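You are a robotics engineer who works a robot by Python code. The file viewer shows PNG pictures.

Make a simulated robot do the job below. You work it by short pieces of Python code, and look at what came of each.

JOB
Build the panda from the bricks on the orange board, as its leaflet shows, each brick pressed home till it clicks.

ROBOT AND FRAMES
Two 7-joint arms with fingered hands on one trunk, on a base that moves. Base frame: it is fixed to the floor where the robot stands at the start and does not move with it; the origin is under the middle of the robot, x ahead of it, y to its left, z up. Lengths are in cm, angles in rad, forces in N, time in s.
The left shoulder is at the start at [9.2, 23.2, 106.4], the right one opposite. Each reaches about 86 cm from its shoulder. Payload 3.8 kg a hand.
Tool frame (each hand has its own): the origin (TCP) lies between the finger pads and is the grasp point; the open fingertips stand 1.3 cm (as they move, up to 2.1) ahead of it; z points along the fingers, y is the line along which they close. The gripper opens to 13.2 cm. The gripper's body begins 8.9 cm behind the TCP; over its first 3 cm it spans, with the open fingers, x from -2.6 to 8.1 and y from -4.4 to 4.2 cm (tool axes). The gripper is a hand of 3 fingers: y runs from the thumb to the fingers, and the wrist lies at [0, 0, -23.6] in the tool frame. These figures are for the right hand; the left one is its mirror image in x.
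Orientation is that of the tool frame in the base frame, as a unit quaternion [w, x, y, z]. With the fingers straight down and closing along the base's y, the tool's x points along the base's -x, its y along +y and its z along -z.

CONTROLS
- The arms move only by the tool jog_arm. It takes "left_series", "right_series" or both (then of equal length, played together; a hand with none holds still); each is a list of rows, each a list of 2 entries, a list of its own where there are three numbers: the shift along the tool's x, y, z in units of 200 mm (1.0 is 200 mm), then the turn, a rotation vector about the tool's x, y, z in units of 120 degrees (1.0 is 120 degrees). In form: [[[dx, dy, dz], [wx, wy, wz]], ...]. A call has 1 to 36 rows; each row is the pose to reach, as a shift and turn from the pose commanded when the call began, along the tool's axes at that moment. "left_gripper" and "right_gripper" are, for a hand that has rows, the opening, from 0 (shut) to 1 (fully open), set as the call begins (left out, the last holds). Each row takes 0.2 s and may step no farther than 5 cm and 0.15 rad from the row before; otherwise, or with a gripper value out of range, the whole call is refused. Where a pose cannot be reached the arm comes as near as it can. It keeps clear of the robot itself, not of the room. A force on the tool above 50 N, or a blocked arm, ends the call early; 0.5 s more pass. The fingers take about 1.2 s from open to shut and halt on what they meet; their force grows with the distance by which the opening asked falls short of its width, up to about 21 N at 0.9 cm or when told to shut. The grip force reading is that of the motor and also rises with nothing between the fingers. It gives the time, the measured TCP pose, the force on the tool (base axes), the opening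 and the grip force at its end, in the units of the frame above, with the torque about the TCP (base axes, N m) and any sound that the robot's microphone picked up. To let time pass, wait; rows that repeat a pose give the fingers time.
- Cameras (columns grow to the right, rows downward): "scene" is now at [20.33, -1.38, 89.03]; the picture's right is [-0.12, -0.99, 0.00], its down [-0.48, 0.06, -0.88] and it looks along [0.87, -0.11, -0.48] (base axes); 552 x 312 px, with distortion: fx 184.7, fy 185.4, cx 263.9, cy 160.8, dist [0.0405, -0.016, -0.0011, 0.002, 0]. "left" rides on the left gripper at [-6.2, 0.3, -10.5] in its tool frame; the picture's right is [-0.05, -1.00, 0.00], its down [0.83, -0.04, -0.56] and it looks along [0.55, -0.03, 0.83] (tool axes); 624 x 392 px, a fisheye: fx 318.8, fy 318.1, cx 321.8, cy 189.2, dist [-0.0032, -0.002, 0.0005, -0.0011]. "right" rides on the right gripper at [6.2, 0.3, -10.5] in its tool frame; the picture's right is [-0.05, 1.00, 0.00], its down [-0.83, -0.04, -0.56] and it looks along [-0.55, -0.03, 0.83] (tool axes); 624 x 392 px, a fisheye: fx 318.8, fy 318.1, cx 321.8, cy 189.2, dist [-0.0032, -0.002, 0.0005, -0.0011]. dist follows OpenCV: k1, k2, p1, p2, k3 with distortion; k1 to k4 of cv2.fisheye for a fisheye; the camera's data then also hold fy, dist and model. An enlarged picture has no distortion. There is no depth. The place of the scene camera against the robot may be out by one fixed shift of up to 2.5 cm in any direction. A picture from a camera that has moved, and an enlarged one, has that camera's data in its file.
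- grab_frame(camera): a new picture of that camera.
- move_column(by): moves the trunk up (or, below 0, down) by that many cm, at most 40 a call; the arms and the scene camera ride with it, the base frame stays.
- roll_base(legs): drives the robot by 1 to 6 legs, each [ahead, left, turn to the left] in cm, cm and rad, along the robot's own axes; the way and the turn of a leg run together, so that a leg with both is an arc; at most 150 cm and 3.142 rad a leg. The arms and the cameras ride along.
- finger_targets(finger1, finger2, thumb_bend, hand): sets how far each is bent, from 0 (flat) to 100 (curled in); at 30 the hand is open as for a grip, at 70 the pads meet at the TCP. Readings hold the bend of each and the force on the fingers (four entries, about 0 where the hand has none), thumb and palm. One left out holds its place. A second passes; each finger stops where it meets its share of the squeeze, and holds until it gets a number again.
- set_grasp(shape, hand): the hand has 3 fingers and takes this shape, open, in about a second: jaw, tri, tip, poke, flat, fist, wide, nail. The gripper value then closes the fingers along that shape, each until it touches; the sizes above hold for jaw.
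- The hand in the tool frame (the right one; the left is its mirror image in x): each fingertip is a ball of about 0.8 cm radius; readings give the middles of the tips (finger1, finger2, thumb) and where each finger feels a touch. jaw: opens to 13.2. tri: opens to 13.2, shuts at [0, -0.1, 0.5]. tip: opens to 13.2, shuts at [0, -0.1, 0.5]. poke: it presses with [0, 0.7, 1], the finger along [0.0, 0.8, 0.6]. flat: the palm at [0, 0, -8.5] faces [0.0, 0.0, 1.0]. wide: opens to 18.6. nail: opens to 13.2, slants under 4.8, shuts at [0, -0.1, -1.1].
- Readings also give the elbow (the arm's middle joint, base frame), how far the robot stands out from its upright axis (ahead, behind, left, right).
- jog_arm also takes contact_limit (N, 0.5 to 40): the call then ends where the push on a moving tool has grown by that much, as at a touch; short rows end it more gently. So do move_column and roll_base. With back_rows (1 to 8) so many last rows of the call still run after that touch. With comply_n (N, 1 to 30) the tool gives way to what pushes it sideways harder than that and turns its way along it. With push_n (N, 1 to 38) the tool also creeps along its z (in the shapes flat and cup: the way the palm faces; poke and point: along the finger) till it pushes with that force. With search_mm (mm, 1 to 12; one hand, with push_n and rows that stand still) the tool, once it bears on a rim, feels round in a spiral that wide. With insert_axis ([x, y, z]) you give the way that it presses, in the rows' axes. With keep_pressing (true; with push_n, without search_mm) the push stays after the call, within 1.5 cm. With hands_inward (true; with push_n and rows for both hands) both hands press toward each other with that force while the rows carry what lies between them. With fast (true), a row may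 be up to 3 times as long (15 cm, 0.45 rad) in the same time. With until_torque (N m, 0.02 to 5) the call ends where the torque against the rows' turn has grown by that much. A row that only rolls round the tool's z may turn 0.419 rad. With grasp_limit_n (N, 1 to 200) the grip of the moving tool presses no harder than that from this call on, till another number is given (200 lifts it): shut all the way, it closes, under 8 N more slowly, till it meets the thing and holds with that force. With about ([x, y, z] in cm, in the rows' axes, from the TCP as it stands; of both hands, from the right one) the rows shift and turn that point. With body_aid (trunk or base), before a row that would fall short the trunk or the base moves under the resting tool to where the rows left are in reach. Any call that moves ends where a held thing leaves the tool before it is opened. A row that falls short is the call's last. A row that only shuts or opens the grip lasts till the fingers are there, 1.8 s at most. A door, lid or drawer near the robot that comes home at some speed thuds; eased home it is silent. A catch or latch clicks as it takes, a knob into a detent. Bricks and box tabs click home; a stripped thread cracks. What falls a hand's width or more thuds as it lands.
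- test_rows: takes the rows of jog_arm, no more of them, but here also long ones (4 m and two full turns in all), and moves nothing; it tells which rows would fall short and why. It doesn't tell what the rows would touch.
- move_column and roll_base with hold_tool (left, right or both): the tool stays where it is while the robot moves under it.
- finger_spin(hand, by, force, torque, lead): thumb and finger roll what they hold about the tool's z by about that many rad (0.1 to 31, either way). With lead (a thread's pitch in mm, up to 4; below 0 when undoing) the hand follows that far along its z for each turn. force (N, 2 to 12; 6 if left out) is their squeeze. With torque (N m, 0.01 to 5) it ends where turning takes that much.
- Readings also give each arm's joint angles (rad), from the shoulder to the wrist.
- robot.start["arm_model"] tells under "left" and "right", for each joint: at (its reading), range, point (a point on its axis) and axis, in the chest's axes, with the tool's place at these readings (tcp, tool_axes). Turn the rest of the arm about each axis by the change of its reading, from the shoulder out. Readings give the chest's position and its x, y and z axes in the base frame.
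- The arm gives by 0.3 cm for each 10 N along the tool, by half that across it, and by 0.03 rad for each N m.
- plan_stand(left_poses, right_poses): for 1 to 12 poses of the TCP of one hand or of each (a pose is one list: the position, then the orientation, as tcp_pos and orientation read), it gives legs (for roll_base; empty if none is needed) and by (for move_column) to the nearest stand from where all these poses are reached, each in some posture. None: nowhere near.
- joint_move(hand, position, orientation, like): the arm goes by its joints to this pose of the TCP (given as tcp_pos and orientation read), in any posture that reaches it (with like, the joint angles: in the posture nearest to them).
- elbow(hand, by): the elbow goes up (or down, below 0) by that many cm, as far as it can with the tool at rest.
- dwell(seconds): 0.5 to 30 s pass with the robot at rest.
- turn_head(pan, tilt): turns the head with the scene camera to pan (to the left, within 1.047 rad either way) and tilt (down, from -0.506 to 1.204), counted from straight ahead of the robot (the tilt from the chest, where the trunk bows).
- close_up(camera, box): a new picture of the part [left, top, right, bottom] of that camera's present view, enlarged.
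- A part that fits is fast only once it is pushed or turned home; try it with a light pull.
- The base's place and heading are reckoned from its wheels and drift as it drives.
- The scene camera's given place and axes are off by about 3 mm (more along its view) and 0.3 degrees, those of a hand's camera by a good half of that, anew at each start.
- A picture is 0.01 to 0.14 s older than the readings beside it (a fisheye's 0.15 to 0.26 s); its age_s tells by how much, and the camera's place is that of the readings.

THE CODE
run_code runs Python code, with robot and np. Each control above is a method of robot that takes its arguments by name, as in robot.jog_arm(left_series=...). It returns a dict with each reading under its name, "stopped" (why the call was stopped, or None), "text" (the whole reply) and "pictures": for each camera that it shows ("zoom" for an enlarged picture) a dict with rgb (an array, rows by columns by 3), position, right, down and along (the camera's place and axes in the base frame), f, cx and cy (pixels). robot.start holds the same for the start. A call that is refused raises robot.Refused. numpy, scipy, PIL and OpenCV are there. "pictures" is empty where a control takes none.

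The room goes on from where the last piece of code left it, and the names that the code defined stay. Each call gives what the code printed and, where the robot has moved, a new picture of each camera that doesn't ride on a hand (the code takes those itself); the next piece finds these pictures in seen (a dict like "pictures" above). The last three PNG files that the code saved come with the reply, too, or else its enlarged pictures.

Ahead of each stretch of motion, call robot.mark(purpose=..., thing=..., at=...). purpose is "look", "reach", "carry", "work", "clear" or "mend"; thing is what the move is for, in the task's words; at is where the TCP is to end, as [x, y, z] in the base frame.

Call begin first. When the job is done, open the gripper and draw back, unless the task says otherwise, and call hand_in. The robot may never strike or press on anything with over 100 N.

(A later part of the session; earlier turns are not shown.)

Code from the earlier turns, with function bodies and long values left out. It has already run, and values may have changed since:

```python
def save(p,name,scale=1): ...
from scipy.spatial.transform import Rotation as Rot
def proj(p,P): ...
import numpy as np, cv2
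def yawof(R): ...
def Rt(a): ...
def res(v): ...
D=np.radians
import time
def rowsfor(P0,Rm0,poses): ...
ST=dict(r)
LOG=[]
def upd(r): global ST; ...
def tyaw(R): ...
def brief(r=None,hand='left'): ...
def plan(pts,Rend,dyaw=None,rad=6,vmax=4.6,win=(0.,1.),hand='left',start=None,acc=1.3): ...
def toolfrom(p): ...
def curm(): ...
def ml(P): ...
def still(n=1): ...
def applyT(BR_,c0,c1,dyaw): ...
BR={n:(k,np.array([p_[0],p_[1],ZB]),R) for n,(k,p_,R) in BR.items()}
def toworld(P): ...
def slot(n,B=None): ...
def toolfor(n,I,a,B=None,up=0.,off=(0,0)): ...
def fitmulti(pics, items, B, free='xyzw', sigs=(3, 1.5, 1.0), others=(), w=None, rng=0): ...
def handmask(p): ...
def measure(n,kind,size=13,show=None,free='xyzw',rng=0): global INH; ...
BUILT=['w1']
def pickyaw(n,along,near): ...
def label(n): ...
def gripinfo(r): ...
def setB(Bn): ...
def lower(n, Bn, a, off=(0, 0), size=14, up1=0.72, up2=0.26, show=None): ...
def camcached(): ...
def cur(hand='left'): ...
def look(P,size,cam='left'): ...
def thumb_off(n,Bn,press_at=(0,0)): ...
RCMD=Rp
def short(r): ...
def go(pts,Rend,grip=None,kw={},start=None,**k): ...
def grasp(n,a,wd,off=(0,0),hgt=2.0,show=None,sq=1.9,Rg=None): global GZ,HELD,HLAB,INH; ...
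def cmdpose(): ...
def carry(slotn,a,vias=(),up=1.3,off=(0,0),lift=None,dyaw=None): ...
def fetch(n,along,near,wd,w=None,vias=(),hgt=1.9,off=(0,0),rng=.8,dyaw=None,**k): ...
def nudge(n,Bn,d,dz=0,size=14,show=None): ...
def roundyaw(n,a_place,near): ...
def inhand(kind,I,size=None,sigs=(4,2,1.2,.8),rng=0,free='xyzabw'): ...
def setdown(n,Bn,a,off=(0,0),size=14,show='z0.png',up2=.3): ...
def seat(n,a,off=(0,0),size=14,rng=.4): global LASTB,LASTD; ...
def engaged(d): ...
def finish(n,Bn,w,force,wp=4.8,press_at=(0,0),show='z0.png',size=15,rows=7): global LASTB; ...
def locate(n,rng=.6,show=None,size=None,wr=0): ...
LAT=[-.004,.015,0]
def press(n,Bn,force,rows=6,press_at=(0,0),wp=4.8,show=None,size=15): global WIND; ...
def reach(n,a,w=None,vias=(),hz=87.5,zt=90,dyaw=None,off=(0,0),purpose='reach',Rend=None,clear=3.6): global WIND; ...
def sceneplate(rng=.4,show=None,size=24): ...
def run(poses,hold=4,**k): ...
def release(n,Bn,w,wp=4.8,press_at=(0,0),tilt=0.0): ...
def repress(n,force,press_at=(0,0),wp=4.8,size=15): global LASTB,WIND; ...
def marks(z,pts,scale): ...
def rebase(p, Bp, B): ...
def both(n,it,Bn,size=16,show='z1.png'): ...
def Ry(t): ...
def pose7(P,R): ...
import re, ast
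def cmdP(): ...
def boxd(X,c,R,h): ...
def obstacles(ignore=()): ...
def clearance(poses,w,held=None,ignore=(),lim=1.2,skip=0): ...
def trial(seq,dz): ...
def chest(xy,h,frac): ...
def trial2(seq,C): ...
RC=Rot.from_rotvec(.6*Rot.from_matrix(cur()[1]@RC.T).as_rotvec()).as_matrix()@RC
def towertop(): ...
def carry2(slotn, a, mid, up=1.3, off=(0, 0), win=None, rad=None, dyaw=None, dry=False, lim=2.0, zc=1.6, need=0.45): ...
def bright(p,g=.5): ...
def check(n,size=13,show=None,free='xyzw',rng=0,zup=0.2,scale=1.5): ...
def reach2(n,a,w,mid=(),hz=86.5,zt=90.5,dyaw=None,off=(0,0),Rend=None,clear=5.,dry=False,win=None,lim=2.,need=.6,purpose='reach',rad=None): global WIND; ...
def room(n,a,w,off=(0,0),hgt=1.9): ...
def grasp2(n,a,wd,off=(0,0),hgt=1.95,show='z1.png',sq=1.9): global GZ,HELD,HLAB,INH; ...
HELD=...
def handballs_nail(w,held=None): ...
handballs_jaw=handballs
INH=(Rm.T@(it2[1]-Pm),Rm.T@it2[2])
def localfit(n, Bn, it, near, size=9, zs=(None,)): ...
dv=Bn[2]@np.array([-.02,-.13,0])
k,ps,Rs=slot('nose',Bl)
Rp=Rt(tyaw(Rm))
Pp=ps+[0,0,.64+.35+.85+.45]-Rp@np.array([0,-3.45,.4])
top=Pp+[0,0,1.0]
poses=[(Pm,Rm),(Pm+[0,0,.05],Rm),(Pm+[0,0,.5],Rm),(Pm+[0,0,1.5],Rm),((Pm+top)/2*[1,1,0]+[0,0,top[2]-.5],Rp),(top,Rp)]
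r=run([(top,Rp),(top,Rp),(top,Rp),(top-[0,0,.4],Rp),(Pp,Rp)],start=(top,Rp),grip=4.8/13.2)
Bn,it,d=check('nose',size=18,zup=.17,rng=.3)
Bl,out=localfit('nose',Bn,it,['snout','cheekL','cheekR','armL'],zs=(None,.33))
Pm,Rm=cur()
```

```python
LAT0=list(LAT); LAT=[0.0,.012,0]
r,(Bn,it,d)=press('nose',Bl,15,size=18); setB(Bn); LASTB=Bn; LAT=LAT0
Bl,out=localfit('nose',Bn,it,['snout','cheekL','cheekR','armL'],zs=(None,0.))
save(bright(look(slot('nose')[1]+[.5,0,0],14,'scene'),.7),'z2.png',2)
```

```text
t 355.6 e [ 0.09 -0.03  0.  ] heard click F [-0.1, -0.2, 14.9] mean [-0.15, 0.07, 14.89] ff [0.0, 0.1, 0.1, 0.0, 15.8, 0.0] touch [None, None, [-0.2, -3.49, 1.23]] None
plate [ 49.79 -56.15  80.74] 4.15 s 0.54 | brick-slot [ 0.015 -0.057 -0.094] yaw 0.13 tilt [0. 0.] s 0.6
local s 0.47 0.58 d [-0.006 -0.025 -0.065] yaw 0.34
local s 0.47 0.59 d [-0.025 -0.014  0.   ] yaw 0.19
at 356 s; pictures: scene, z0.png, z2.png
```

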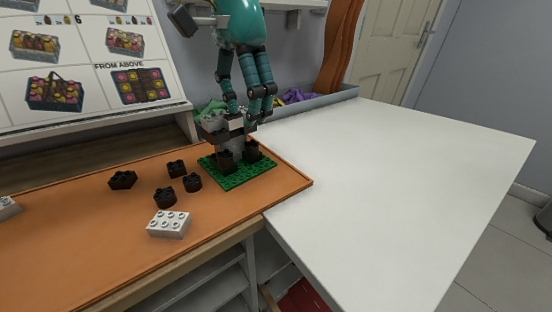

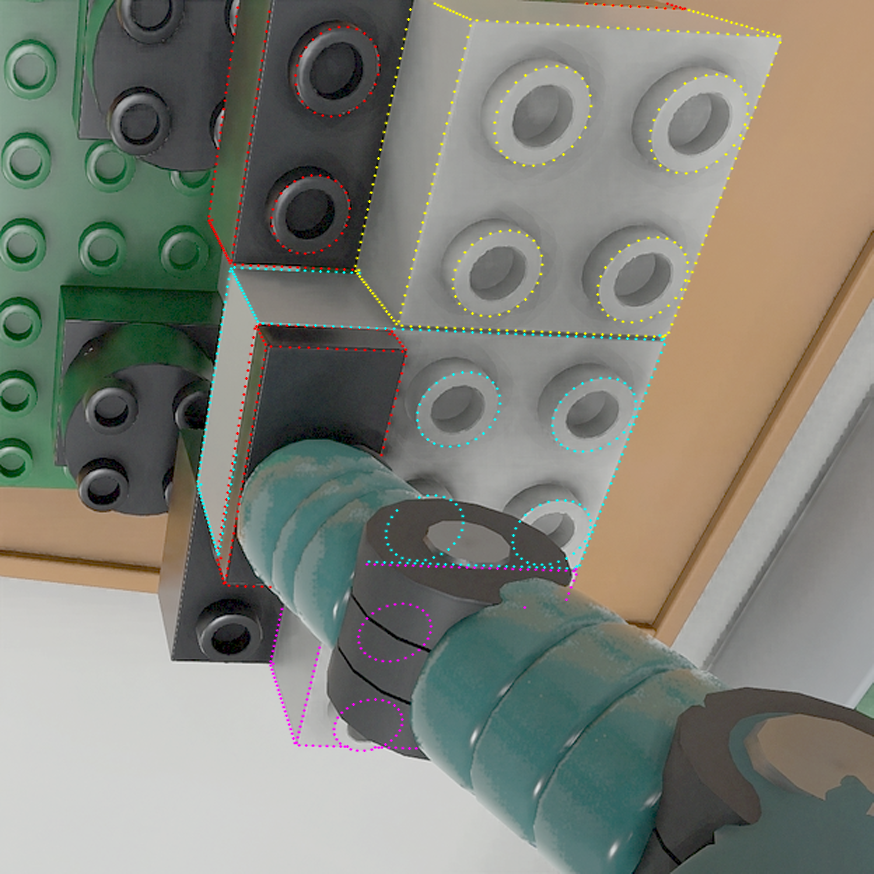

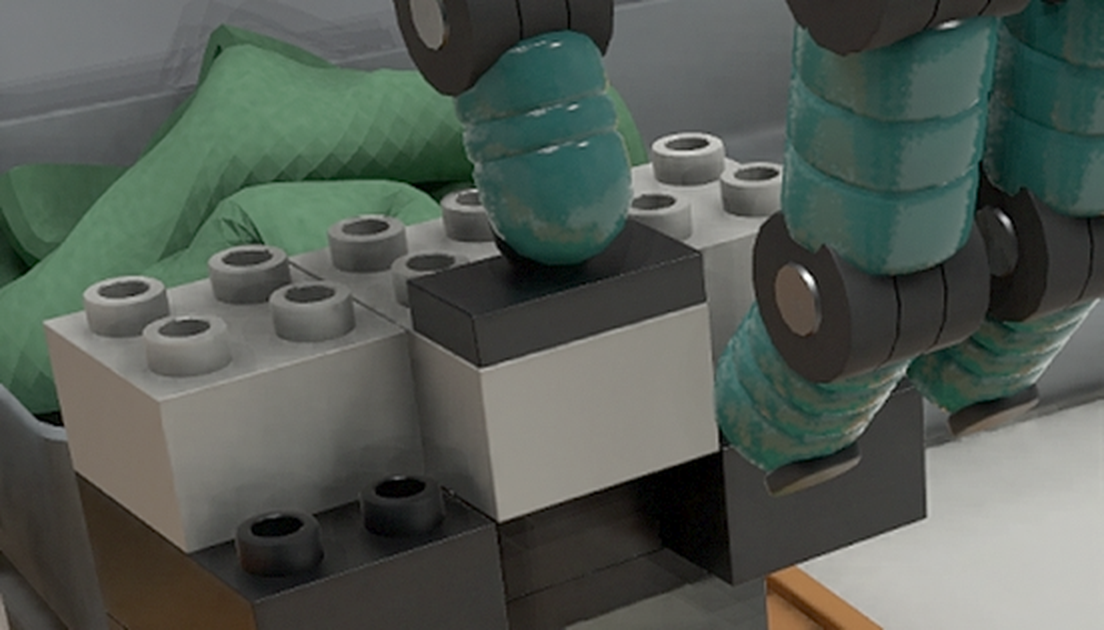

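```python
BUILT.append('nose')
print({n:(np.round(v[1][:2],1).tolist(),round(np.degrees(yawof(v[2])))) for n,v in BR.items()})
Pc=cmdP(); pos=BR['W22b'][1]
for a in (116,124,196,200,206):
    room('W22b',D(a),4.6)
    t=robot.test_rows(left_series=rowsfor(Pc,RC,[(Pc+[0,0,6],RC),(np.array([52,-38,97.]),Rt(D((a+94)/2))),(pos+[-1,0,9],Rt(D(a))),(pos+[0,0,1.9],Rt(D(a)))]))['text']; print(a,t[:150].split('\n')[0])
for n in ('K22a','K22b'):
  for near in (60,150,84,174):
    a=pickyaw(n,0,near); print(n,round(np.degrees(a)),end=' '); room(n,a,4.8)
```

```text
{'W23b': ([40.8, -40.5], 48), 'W22b': ([59.5, -19.3], 116), 'K22a': ([56.4, -35.8], 60), 'K22b': ([54.3, -44.7], 84), 'Ra': ([46.8, -41.1], 71), 'Rb': ([47.9, -46.0], 100), 'W23c': ([41.8, 28.9], -165), 'B': ([49.8, -56.1], 4)}
rows 4 close: [('shelf', 'pip', np.float64(0.5), 0.18), ('leaflet', 'pip', np.float64(0.0), 1.05), ('W22b', 'tip', np.float64(2.5), 0.69)]
116 every row is in reach
rows 4 close: [('shelf', 'pip', np.float64(0.5), 0.57), ('leaflet', 'pip', np.float64(0.0), 1.43), ('W22b', 'tip', np.float64(2.5), 0.51)]
124 every row is in reach
rows 4 close: [('W22b', 'tip', np.float64(2.5), 0.44)]
196 every row is in reach
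rows 4 close: [('W22b', 'tip', np.float64(2.5), 0.55)]
200 left hand would fall short: row 3, 4 (row 3: joint 3, 7 at its end (1 is at the shoulder); short by 3.8 cm and 0.192 rad; another posture of the arm r
rows 4 close: [('shelf', 'pip', np.float64(0.5), 1.47), ('W22b', 'tip', np.float64(2.5), 0.69)]
206 left hand would fall short: row 3, 4 (row 3: joint 3, 7 at its end (1 is at the shoulder); short by 7.5 cm and 0.367 rad; another posture of the arm r
K22a 60 rows 4 close: [('K22a', 'tip', np.float64(2.0), 0.8)]
K22a 150 rows 4 close: [('K22a', 'tip', np.float64(2.0), 0.8)]
K22a 60 rows 4 close: [('K22a', 'tip', np.float64(2.0), 0.8)]
K22a 150 rows 4 close: [('K22a', 'tip', np.float64(2.0), 0.8)]
K22b 84 rows 4 close: [('K22b', 'tip', np.float64(2.5), 0.8), ('Ra', 'dip', np.float64(3.0), 1.22), ('Rb', 'dip', np.float64(3.0), -0.36)]
K22b 174 rows 4 close: [('K22b', 'tip', np.float64(2.5), 0.8), ('legL', 'dip', np.float64(3.0), 1.22), ('plate', 'pip', np.float64(2.0), -0.06), ('armL', 'pip', np.float64(0.5), -0.06), ('cheekL', 'pip', np.float64(0.0), -0.06)]
K22b 84 rows 4 close: [('K22b', 'tip', np.float64(2.5), 0.8), ('Ra', 'dip', np.float64(3.0), 1.22), ('Rb', 'dip', np.float64(3.0), -0.36)]
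K22b 174 rows 4 close: [('K22b', 'tip', np.float64(2.5), 0.8), ('legL', 'dip', np.float64(3.0), 1.22), ('plate', 'pip', np.float64(2.0), -0.06), ('armL', 'pip', np.float64(0.5), -0.06), ('cheekL', 'pip', np.float64(0.0), -0.06)]
at 356 s; pictures: scene
```

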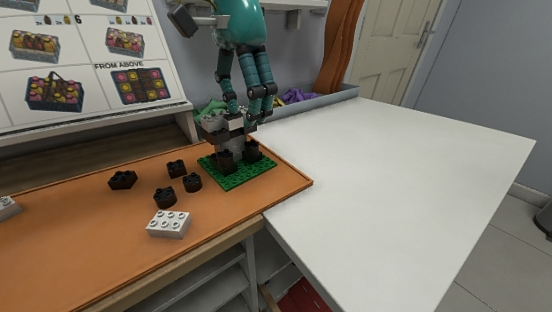

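```python
a=D(126)
r=reach2('W22b',a,4.8,hz=85.8,zt=93,rad=[2.4,9],lim=2.5,off=(0,1.6))
if r:
    s=locate('W22b',rng=.8,show='z1.png'); room('W22b',a,4.8,off=(0,.25))
    p=camcached(); im=p['rgb'].copy()
    for z_ in (89.3,90.5):
        for y in np.arange(-50,-10,1.):
            u=proj(p,[65.0+.02*(y+53),y,z_])[0]
            if 0<u[0]<624 and 0<u[1]<392: cv2.circle(im,(int(u[0]),int(u[1])),1,(255,0,0),-1)
    save({'rgb':im},'z2.png',1.8)
```

```text
rows 14 close: [('shelf', 'pip', np.float64(13.0), 2.09), ('W22b', 'tip', np.float64(13.0), 1.52)]
t 359.3 P [58.15, -21.77, 86.09] q [1.23, 1.69, -1.43, 2.0, -1.56, 1.1, 1.93] F [0.0, -0.2, 1.1] w 4.83 gf 0.1
W22b [ 59.3  -19.56  80.8 ] moved [-0.19 -0.27  0.12] yaw 116.8 s 0.5
rows 4 close: [('shelf', 'pip', np.float64(0.5), 1.02), ('W22b', 'tip', np.float64(2.0), 0.51)]
at 359 s; pictures: scene, z1.png, z2.png
```

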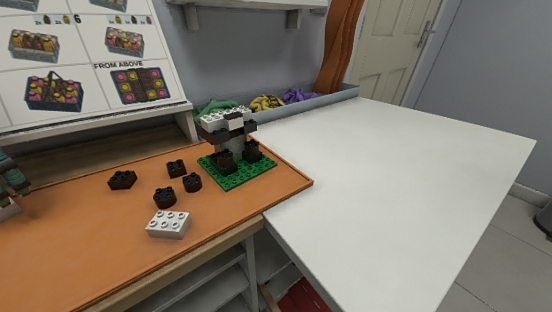

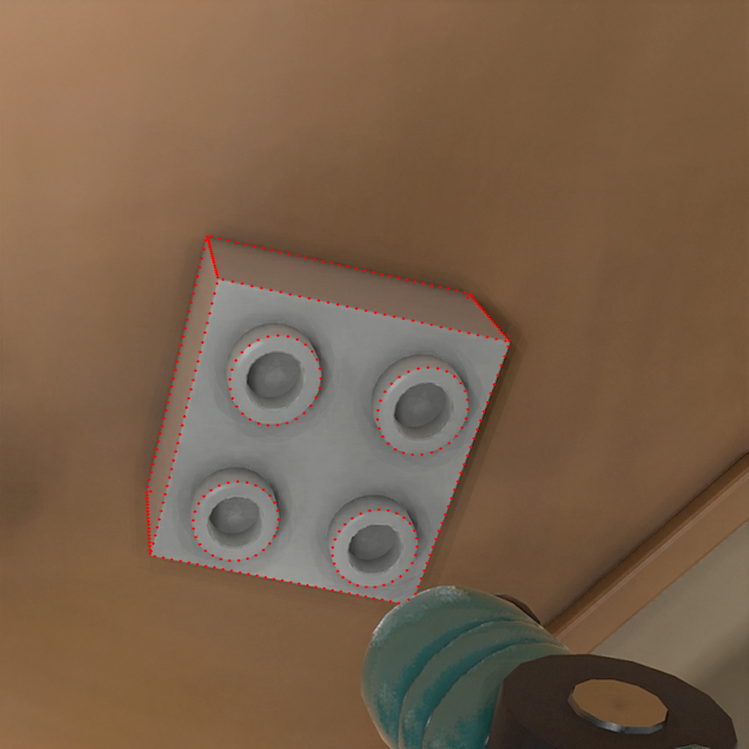

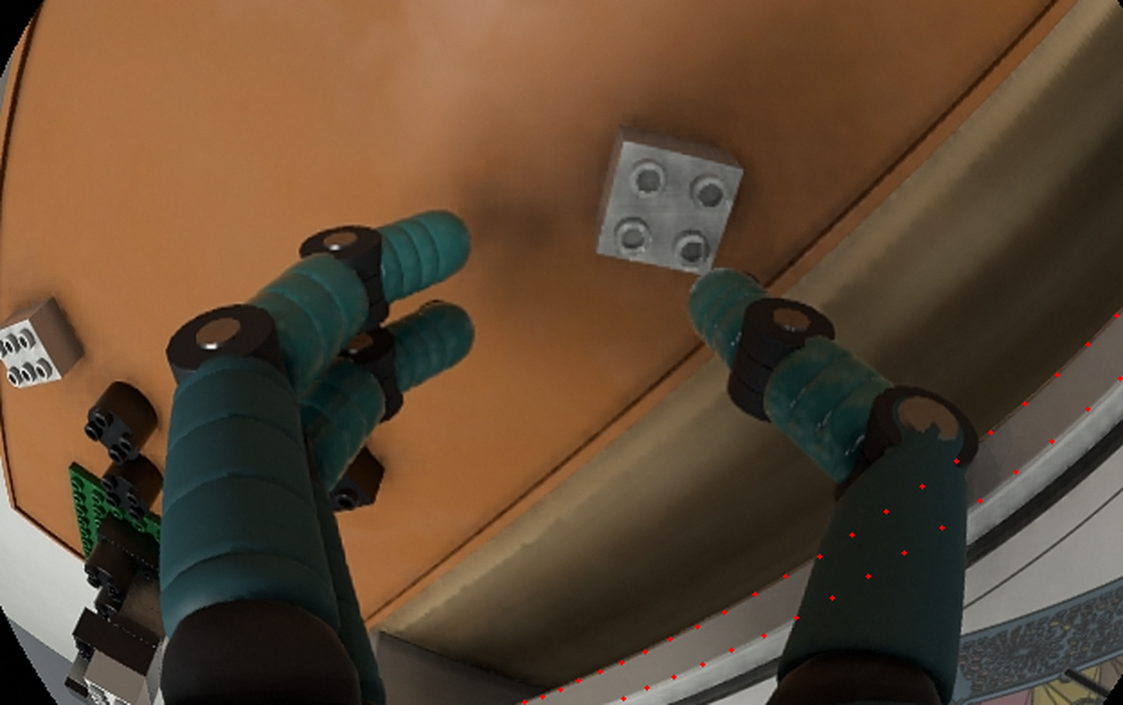

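```python
a=D(123); room('W22b',a,4.8,off=(0,.25))
ok=grasp2('W22b',a,3.2,off=(0,.25),hgt=2.0); print(ok)
if ok:
    del BR['W22b']; Pm=cur()[0]
    carry2('brow',94,[[Pm[0]-1.2,Pm[1]-.5,85.3],[Pm[0]-5,Pm[1]-5,97]],off=(.6,0),rad=[1.5,9,2],lim=2.,win=(.2,.9),dry=True)
```

```text
rows 4 close: [('shelf', 'pip', np.float64(0.5), 0.86), ('W22b', 'tip', np.float64(2.0), 0.53)]
in tool [ 0.16 -0.16  1.99] axis [-0.004 -0.025] yaw -173.3 s 0.5
trim [ 0.16  0.   -0.  ]
t 362.1 grip w 2.79 gf 21.9 ff [9.5, 9.9, 0.0, 0.0, 19.4, 0.1] tips [[-1.26, 2.05, 0.47], [1.22, 2.24, 0.51], [0.0, -2.06, 0.41]] touch [[-1.01, 1.68, 0.51], [1.16, 1.64, 0.5], [0.06, -1.56, 0.39]] F [-0.5, 0.5, -0.2] None None
in tool [-0.   -0.02  1.96] axis [-0.009 -0.006] yaw -178.4 s 0.49
True
rows 15 close: [('cheekL', 'held', np.float64(14.0), 1.12), ('snout', 'held', np.float64(14.0), 1.11), ('cheekR', 'held', np.float64(14.0), 1.12), ('nose', 'held', np.float64(14.0), 1.2)]
not run; to [ 52.  -56.   94.8] zt 96.3 every row is in reach
left fingertips at the last pose, as now bent (base frame): [[50.4, -50.9, 92.8], [50.5, -53.3, 92
at 362 s; pictures: scene, z1.png
```

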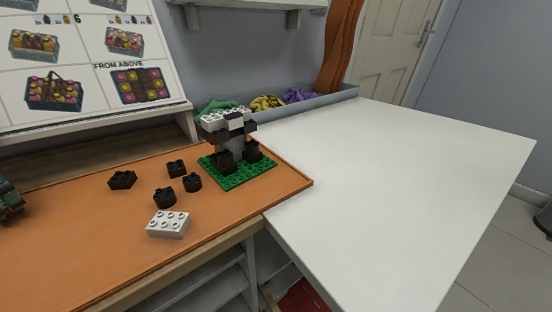

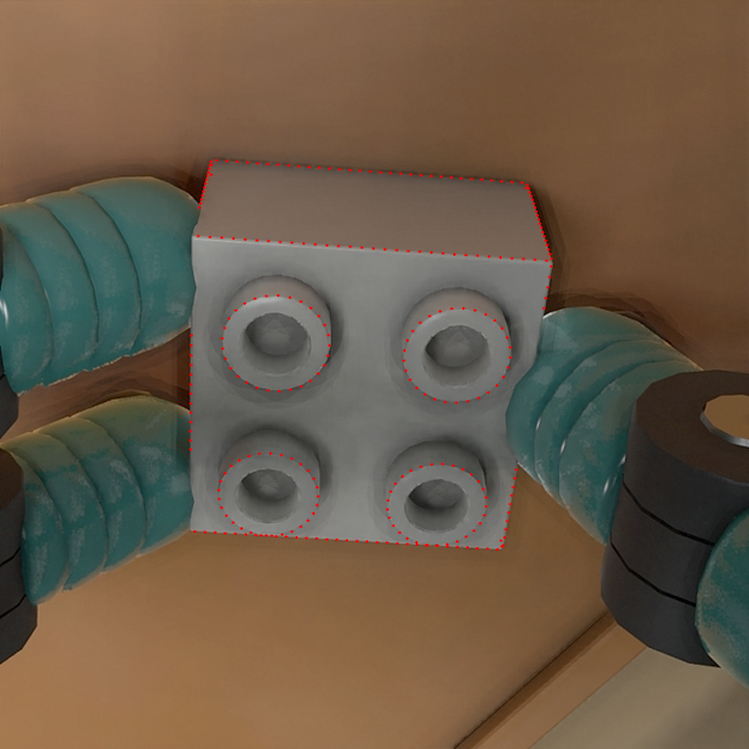

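```python
def setdown(n,Bn,a,off=(0,0),size=14,show='z0.png',up2=.3):
    Pm,Rm=cur(); P2,R2=toolfor(n,INH,D(a),B=Bn,up=0); o=Bn[2]@np.array([off[0],off[1],0]); u=Pm[2]-P2[2]; f=o*.3
    poses=[(P2+o+.4*(Pm-P2-o)*[1,1,0]+[0,0,max(.85,.3*u+.6)],R2)] if np.linalg.norm((Pm-P2-o)[:2])>.3 or u>1.5 else []
    poses+=[(P2+o+[0,0,.8],R2),(P2+f*1.5+[0,0,.68],R2),(P2+f+[0,0,.5],R2),(P2+f+[0,0,up2],R2)]
    r=run(poses); print('set down F',r['left_contact_force'],r.get('left_mean force'))
    setB(Bn); return measure(n,HELD,size=size,show=show,rng=.1)
def seat(n,a,off=(0,0),size=14,rng=.4):
    global LASTB,LASTD
    if ST['left_grip_force']<3: print('LOST'); return False
    Bn,it,d=measure(n,HELD,show='z0.png',rng=rng,size=size); LASTB=Bn
    if np.abs(d[:2]).max()>1.6: print('TOO FAR OFF'); return False
    Bn,it,d=setdown(n,Bn,a,off=off,size=size); LASTB,LASTD=Bn,d
    if not engaged(d) and d[2]<.7 and np.abs(d[:2]).max()<.4:
        F=Bn[2].T@np.array(ST.get('left_mean force',ST['left_contact_force'])); e=d.copy(); e[:2]=.8*d[:2]
        o=np.array(off,float); on=o/max(np.linalg.norm(o),1e-9); push=F[:2]@on
        if push>1: e[:2]=e[:2]-on*(e[:2]@on)-on*(.04+.04*push); print('rubs its neighbour')
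        Bn,it,d=nudge(n,Bn,e,size=size,show='z0.png'); LASTB,LASTD=Bn,d
    return engaged(d)
r=carry2('brow',94,[[Pm[0]-1.2,Pm[1]-.5,85.3],[Pm[0]-5,Pm[1]-5,97]],off=(.5,0),rad=[1.5,9,2],lim=2.,win=(.2,.9))
if r: print(seat('brow',94,off=(.13,0),size=18))
save(bright(look(slot('snout')[1]-[0,0,0],28,'scene'),.7),'z2.png',2)
```

```text
rows 15 close: [('cheekL', 'held', np.float64(14.0), 1.12), ('snout', 'held', np.float64(14.0), 1.11), ('cheekR', 'held', np.float64(14.0), 1.12), ('nose', 'held', np.float64(14.0), 1.14)]
t 366.0 P [52.5, -51.96, 93.9] q [1.61, 0.88, -1.35, 1.5, -1.52, 1.48, 1.77] F [2.0, 3.9, 13.6] w 2.81 gf 20.9
in tool [-0.   -0.03  1.82] axis [-0.019 -0.011] yaw -178.5 s 0.49
plate [ 49.74 -56.    80.71] 4.24 s 0.54 | brick-slot [1.491 4.008 0.416] yaw -0.04 tilt [-0.002  0.012]
TOO FAR OFF
False
at 366 s; pictures: scene, z0.png, z2.png
```

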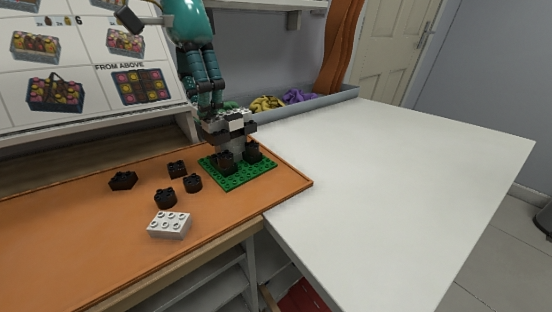

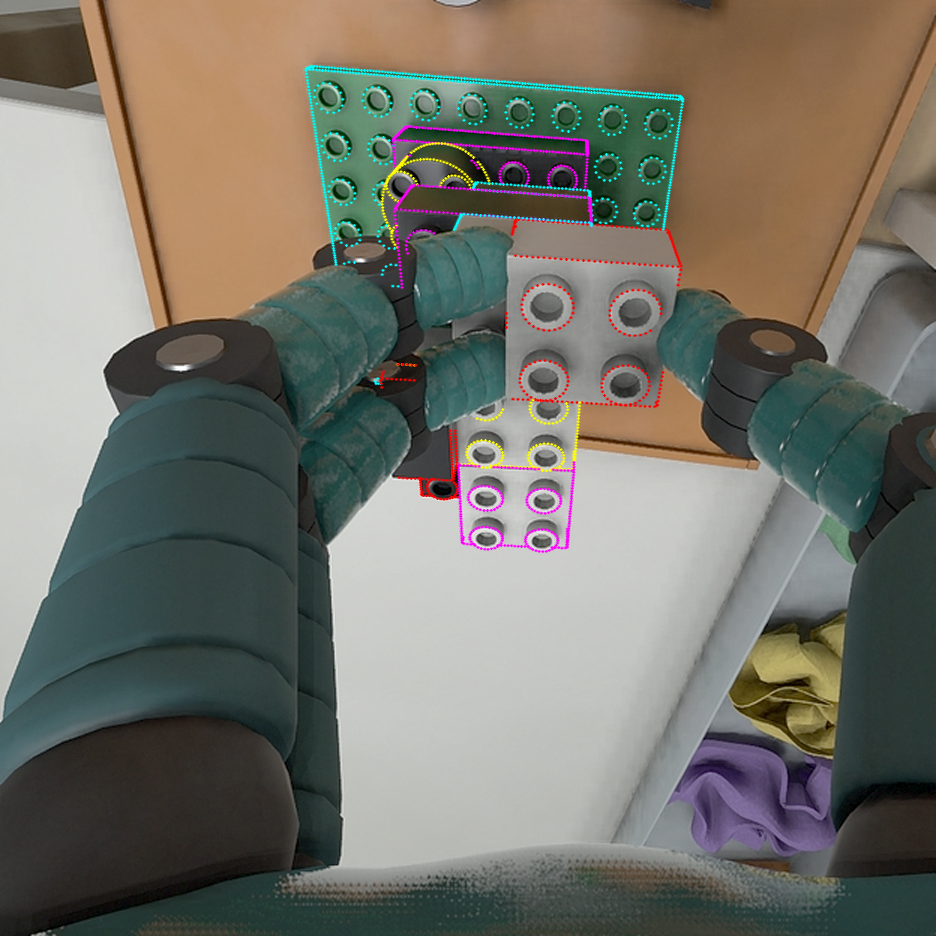

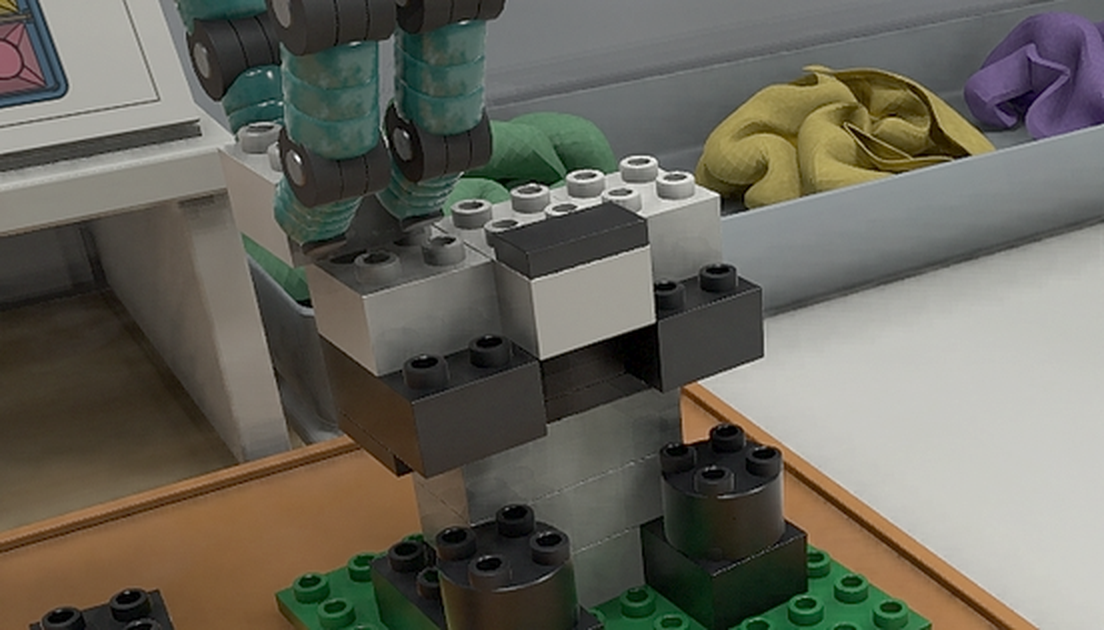

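```python
print(np.round(RC,4), np.linalg.svd(RC)[1]); print(np.round(cur()[1],4)); brief()
print([ (r_['time_s'],r_.get('heard')) for r_ in LOG[-8:]])
```

```text
[[ 0.0695 -0.693   0.0053]
 [-0.693  -0.0694  0.0049]
 [-0.0077 -0.0022 -0.6552]] [0.69666019 0.69649993 0.65512821]
[[ 0.1001 -0.9949  0.011 ]
 [-0.995  -0.1     0.0073]
 [-0.0061 -0.0117 -0.9999]]
t 366.0 P [ 52.5  -51.96  93.9 ] yaw 95.75 zax [0.011 0.006] F [2.0, 3.9, 13.6] T [0.0, 0.08, -0.04] w 2.81 gf 20.9 q [1.61, 0.88, -1.35, 1.5, -1.52, 1.48, 1.77] el [52.39, -22.27, 120.21] ch [2.29, -28.9, 117.57]
   tips [[-1.15, 2.08, 0.36], [1.15, 2.04, 0.5], [-0.02, -2.22, 0.44]] ff [10.5, 10.9, 0.1, 0.0, 23.4, 0.1] stopped: None
   extra {'left_mean force': [1.8, 3.48, 13.01], 'left_touch': [[-1.18, 1.5, 0.51], [1.23, 1.68, 0.49], [-0.05, -1.56, 0.35]], 'right_mean force': [0.08, -0.38, 0.06], "left joints allow a turn about the tool's z of": [4.712, -1.222], 'stops so far': 1}
[(349.6, None), (350.5, None), (354.1, None), (355.6, 'click'), (359.3, None), (361.0, None), (362.1, None), (366.0, None)]
at 366 s; pictures: none, as the robot has not moved
```

```python
def ortho(R):
    U,_,V=np.linalg.svd(R); return U@V
RC=ortho(RC)
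def _run(poses,hand='left',grip=None,test=True,start=None,**kw):
    global RCMD,RC
    P0,Rs=start or cur(hand); n=len(poses); k=int(np.ceil(n/36)); r=None
    assert np.abs(Rs@Rs.T-np.eye(3)).max()<5e-3 and np.abs(poses[-1][1]@poses[-1][1].T-np.eye(3)).max()<5e-3
    Rs=ortho(Rs); poses=[(np.array(P,float),ortho(R)) for P,R in poses]
    for c in np.array_split(np.arange(n),k):
        rows=rowsfor(P0,Rs,[poses[i] for i in c]); a={hand+'_series':rows}
        if test:
            t=robot.test_rows(**a)
            if 'every row is in reach' not in t['text']: print('NOT RUN',t['text']); return None
            tips=np.array(ast.literal_eval(t['text'].split('(base frame):')[1].split('\n')[0].strip()))
            e=tips.mean(0)-poses[c[-1]][1]@np.array(ST['left_fingertips']).mean(0)-poses[c[-1]][0]
            if np.linalg.norm(e)>.7+.05*np.linalg.norm(ST['left_contact_force']): print('NOT RUN: the end is off by',np.round(e,2)); return None
        if grip is not None: a[hand+'_gripper']=float(grip); grip=None
        r=upd(robot.jog_arm(**a,**kw)); RC=ortho(RC@Rs.T@poses[c[-1]][1]); P0,Rs=poses[c[-1]]
        if r['stopped']: RC=ortho(cur()[1])
        elif np.linalg.norm(r['left_contact_force'])<2.5: RC=ortho(Rot.from_rotvec(.25*Rot.from_matrix(ortho(cur()[1])@RC.T).as_rotvec()).as_matrix()@RC)
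        RCMD=RC
        if r.get('heard'): print('HEARD',r['heard'])
        if r['stopped']: print('STOPPED',r['stopped']); break
    return r
setB(LASTB); Pm=cur()[0]; Pc=cmdP(); print(np.round(Pm,2),np.round(Pc,2))
Pt,Rtg=toolfor('brow',INH,D(94),up=1.3,off=(.5,0))
poses=plan([[Pm[0],Pm[1],96],[Pt[0],Pt[1],95.8],Pt],Rtg,rad=[1.,1.],start=(Pm-[0,0,.1],RC),acc=.7,vmax=2,win=(.3,1))
clearance(poses,2.8,held=(HELD,INH),lim=1.5,skip=1); print(np.round([p[0] for p in poses],1))
robot.mark(purpose='mend',thing='white 2x2 brick',at=ml(Pt-[0,0,1.3]))
r=run(poses,start=(Pc,RC)); short(r); time.sleep(.3)
Bn,it,d=measure('brow',HELD,size=18,show='z0.png',rng=.4); LASTB=Bn
B6,it2,d2=both('brow',it,Bn,size=18)
```

```text
[ 52.48 -51.79  93.83] [ 52.46 -51.91  93.3 ]
rows 6 close: [('cheekL', 'held', np.float64(5.0), 0.85), ('snout', 'held', np.float64(5.0), 0.85), ('cheekR', 'held', np.float64(5.0), 0.85), ('nose', 'held', np.float64(5.0), 0.83)]
[[ 52.5 -51.8  94.2]
 [ 52.5 -51.8  95.3]
 [ 52.2 -53.3  95.9]
 [ 51.9 -55.1  95.8]
 [ 51.8 -55.8  95.1]
 [ 51.8 -55.9  94.7]]
t 368.1 P [51.78, -56.02, 94.81] q [1.66, 0.75, -1.35, 1.35, -1.52, 1.52, 1.75] F [0.4, 0.0, 0.7] w 2.77 gf 21.4
in tool [ 0.01 -0.03  1.93] axis [-0.008  0.005] yaw -178.6 s 0.52
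plate [ 49.8  -56.14  80.58] 4.25 s 0.56 | brick-slot [0.428 0.03  1.338] yaw 0.02 tilt [-0.019 -0.009]
both: s 0.58 0.5 0.42 hand only [0.439 0.005 1.166] | brick-slot [0.43  0.018 1.196] yaw -0.04 tilt [-0.019 -0.007] base tilt [0.003 0.001]
at 368 s; pictures: scene, z0.png, z1.png
```

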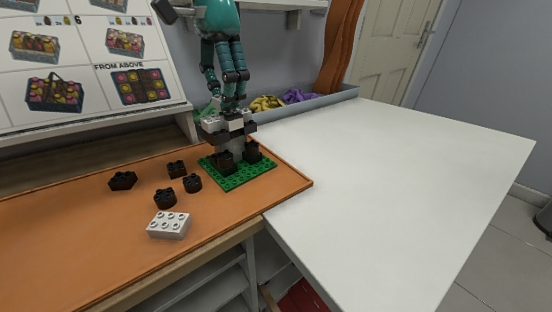

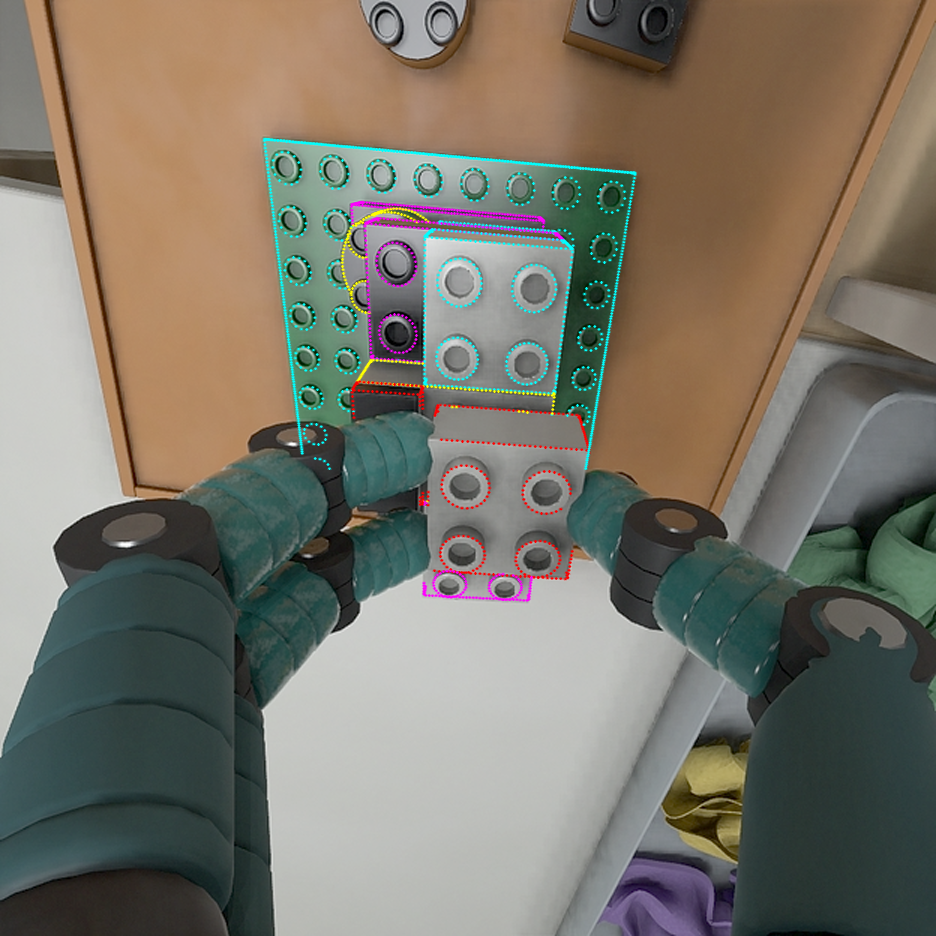

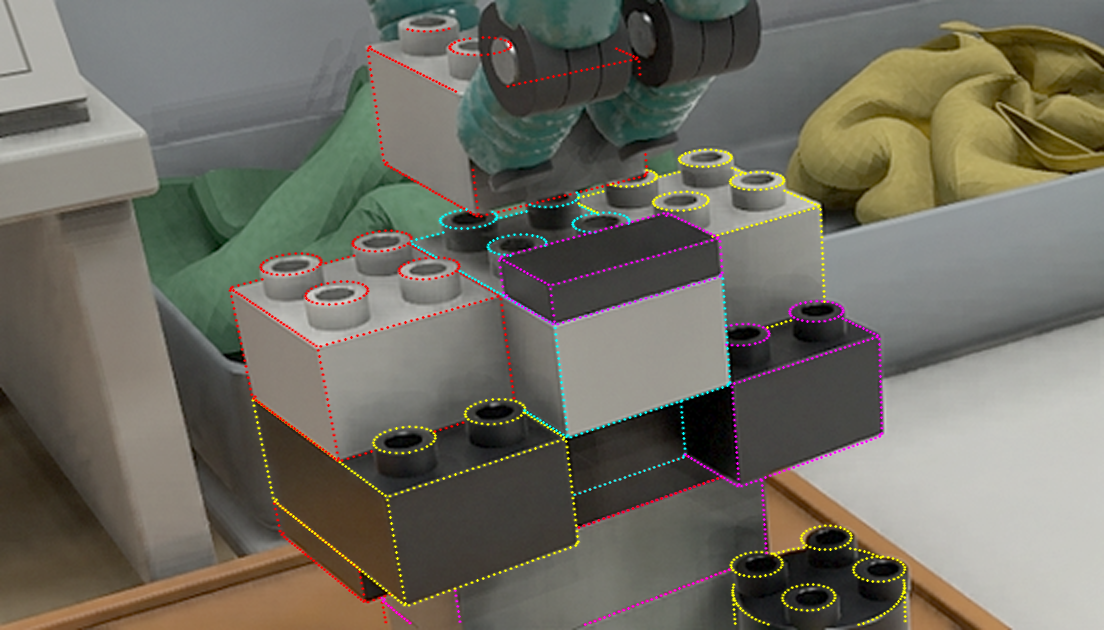

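```python
robot.mark(purpose='carry',thing='white 2x2 brick',at=ml(Pt-[0,0,1.3]))
Bn,it,d=setdown('brow',B6,94,off=(.22,0),size=18); LASTB=Bn; print(engaged(d))
B6,it2,d2=both('brow',it,Bn,size=18)
```

```text
set down F [0.2, -1.0, 2.3] [0.68, -0.05, 1.74]
in tool [ 0.03 -0.04  1.9 ] axis [-0.02   0.011] yaw -178.7 s 0.48
plate [ 49.82 -56.12  80.69] 4.22 s 0.57 | brick-slot [0.055 0.102 0.491] yaw 0.2 tilt [0.003 0.012]
False
both: s 0.57 0.52 0.41 hand only [0.053 0.085 0.413] | brick-slot [0.049 0.071 0.396] yaw 0.07 tilt [0.    0.016] base tilt [0.005 0.   ]
at 370 s; pictures: scene, z0.png, z1.png
```

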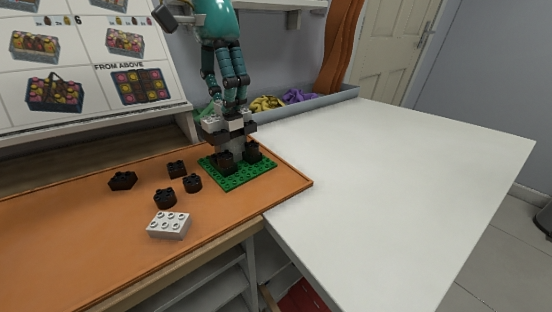

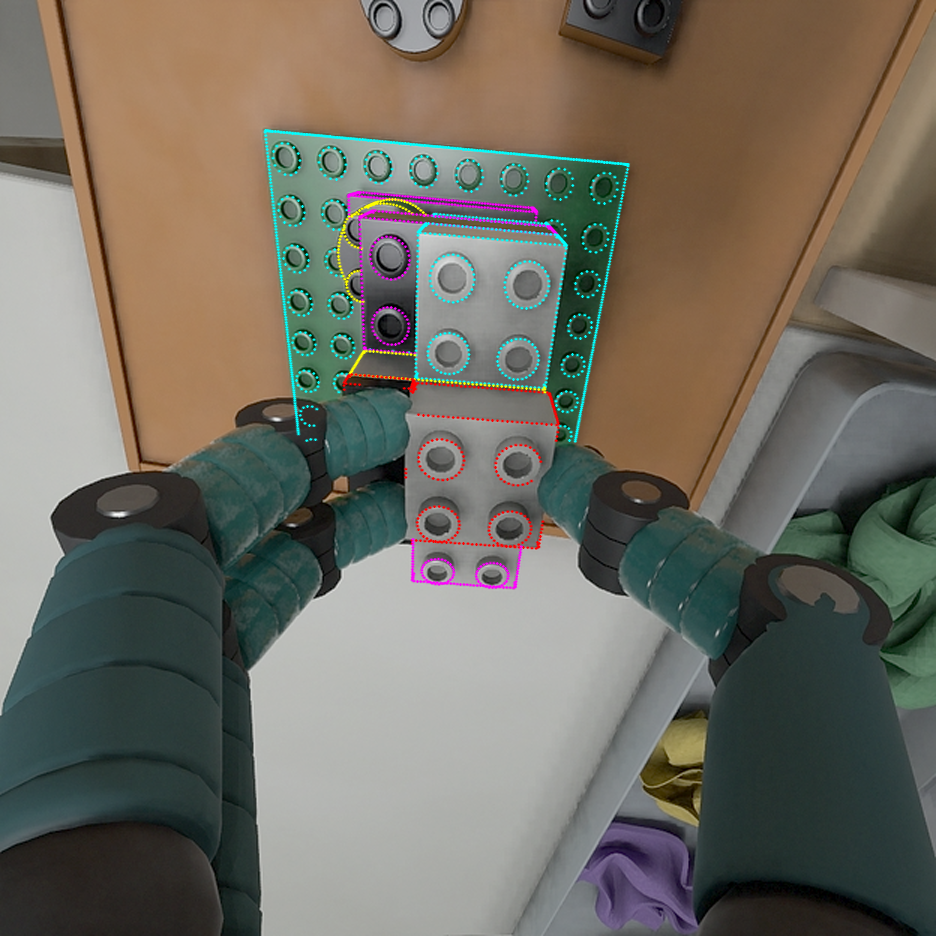

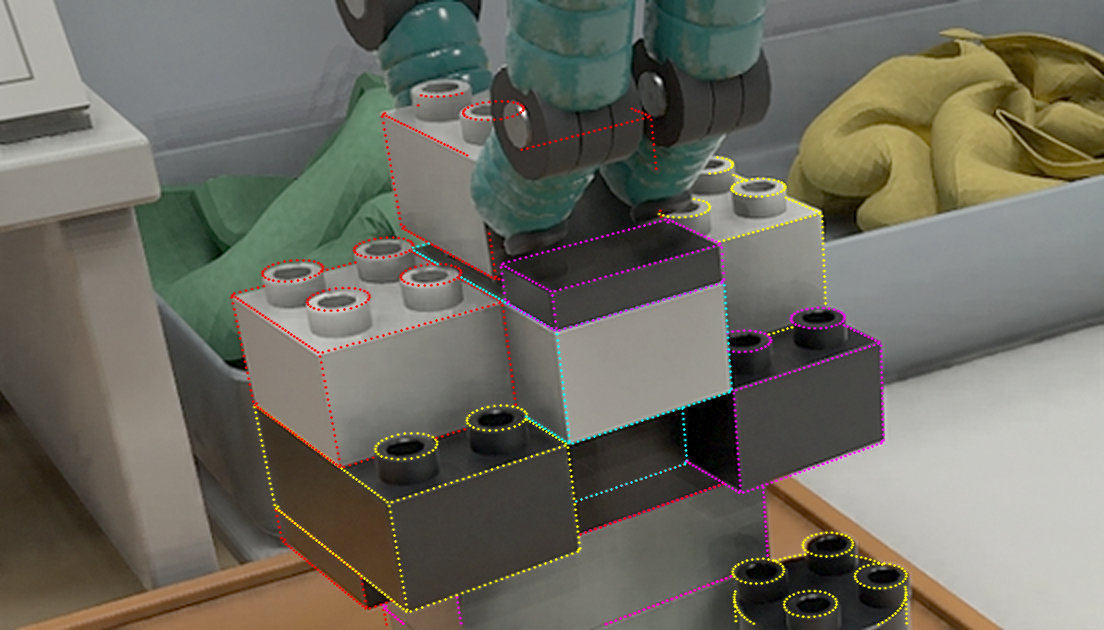

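```python
Bn,it,d=nudge('brow',Bn,np.array([.035,.06,.39]),size=18); LASTB=Bn
B6,it2,d2=both('brow',it,Bn,size=18)
if engaged(d2) or engaged(d): finish('brow',LASTB,4.8,26,size=18)
save(bright(look(slot('snout')[1]-[0,0,0],28,'scene'),.7),'z2.png',2)
```

```text
nudge F [1.6, 1.4, 4.7]
in tool [ 0.02 -0.04  1.89] axis [-0.018  0.012] yaw -178.6 s 0.49
plate [ 49.8  -56.11  80.7 ] 4.21 s 0.57 | brick-slot [0.046 0.094 0.476] yaw 0.13 tilt [0.001 0.01 ]
both: s 0.57 0.52 0.39 hand only [0.04  0.081 0.409] | brick-slot [0.042 0.065 0.384] yaw 0.15 tilt [-0.004  0.015] base tilt [0.005 0.   ]
at 371 s; pictures: scene, z1.png, z2.png
```

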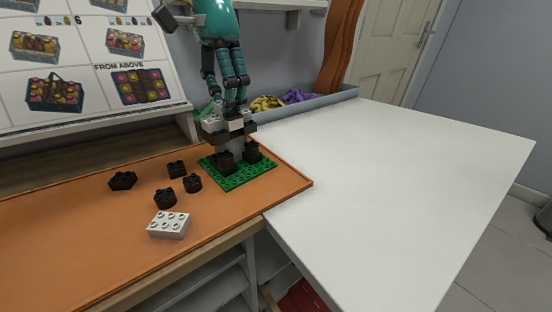

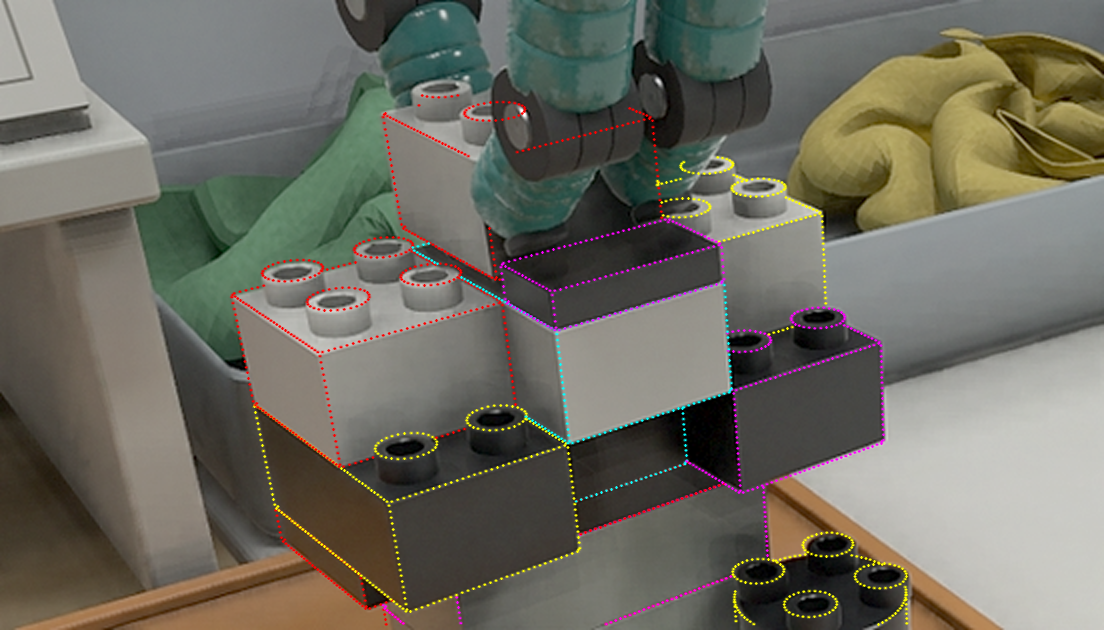

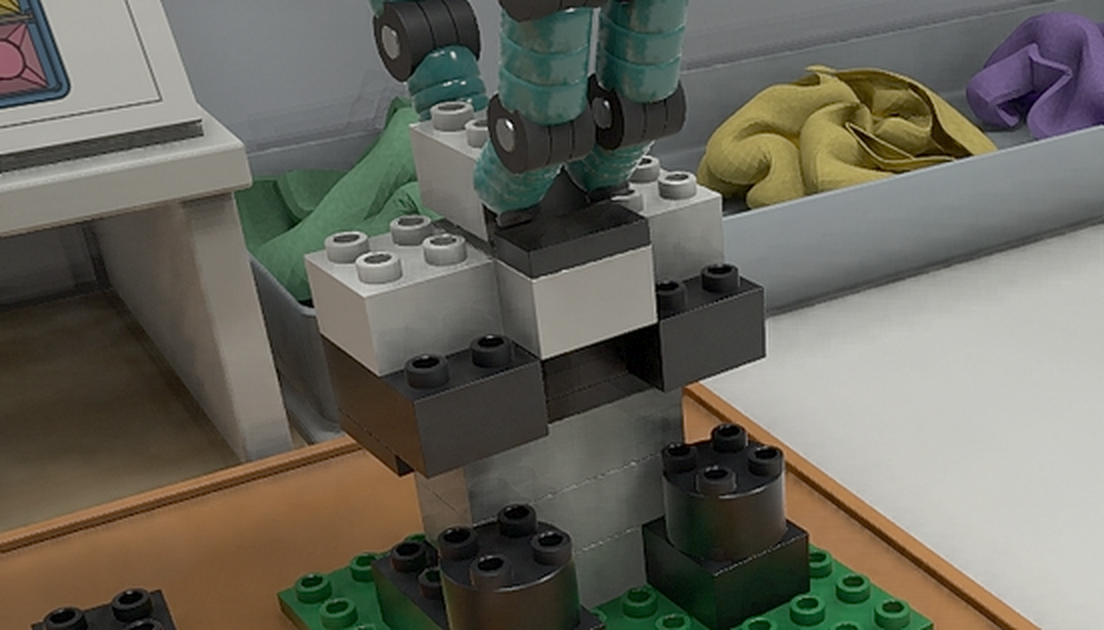

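```python
Pm,Rm=cur()
r=run([(Pm+[0,0,.25],Rm),(Pm+[0,0,.25],Rm),(Pm+[0,0,.04],Rm)],test=False,hold=3); print(r['left_contact_force'])
setB(Bn); Bn,it,d=measure('brow',HELD,size=18,rng=.1); LASTB=Bn
B6,it2,d2=both('brow',it,Bn,size=18)
if np.abs(d2[:2]).max()<.09 and d2[2]<.41: finish('brow',B6,4.8,26,size=18)
save(bright(look(slot('snout')[1]-[0,0,0],28,'scene'),.7),'z2.png',2)
```

```text
[0.3, 0.2, 2.8]
in tool [ 0.02 -0.06  1.93] axis [-0.018  0.006] yaw -178.7 s 0.49
plate [ 49.81 -56.11  80.69] 4.24 s 0.57 | brick-slot [0.039 0.101 0.48 ] yaw 0.21 tilt [0.007 0.01 ]
both: s 0.57 0.52 0.4 hand only [0.038 0.087 0.401] | brick-slot [0.039 0.074 0.386] yaw 0.17 tilt [0.003 0.014] base tilt [0.005 0.   ]
released w 4.79 F [-0.7, 0.7, 0.7]
plate [ 49.87 -56.06  80.97] 4.18 s 0.57 | brick-slot [0.069 0.088 0.367] yaw 0.28 tilt [-0.017  0.016] s 0.38
t 377.7 e [-0.03  0.08  0.  ] heard None F [-0.2, -0.2, 27.7] mean [0.39, -1.15, 25.86] ff [0.1, 0.0, 0.0, 0.1, 27.0, 0.0] touch [None, None, [-0.02, -3.53, 1.41]] None
plate [ 49.79 -56.16  80.89] 4.18 s 0.57 | brick-slot [0.072 0.085 0.361] yaw 0.32 tilt [-0.011  0.015] s 0.37
NOT HOME
at 378 s; pictures: scene, z1.png, z0.png, z2.png
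```

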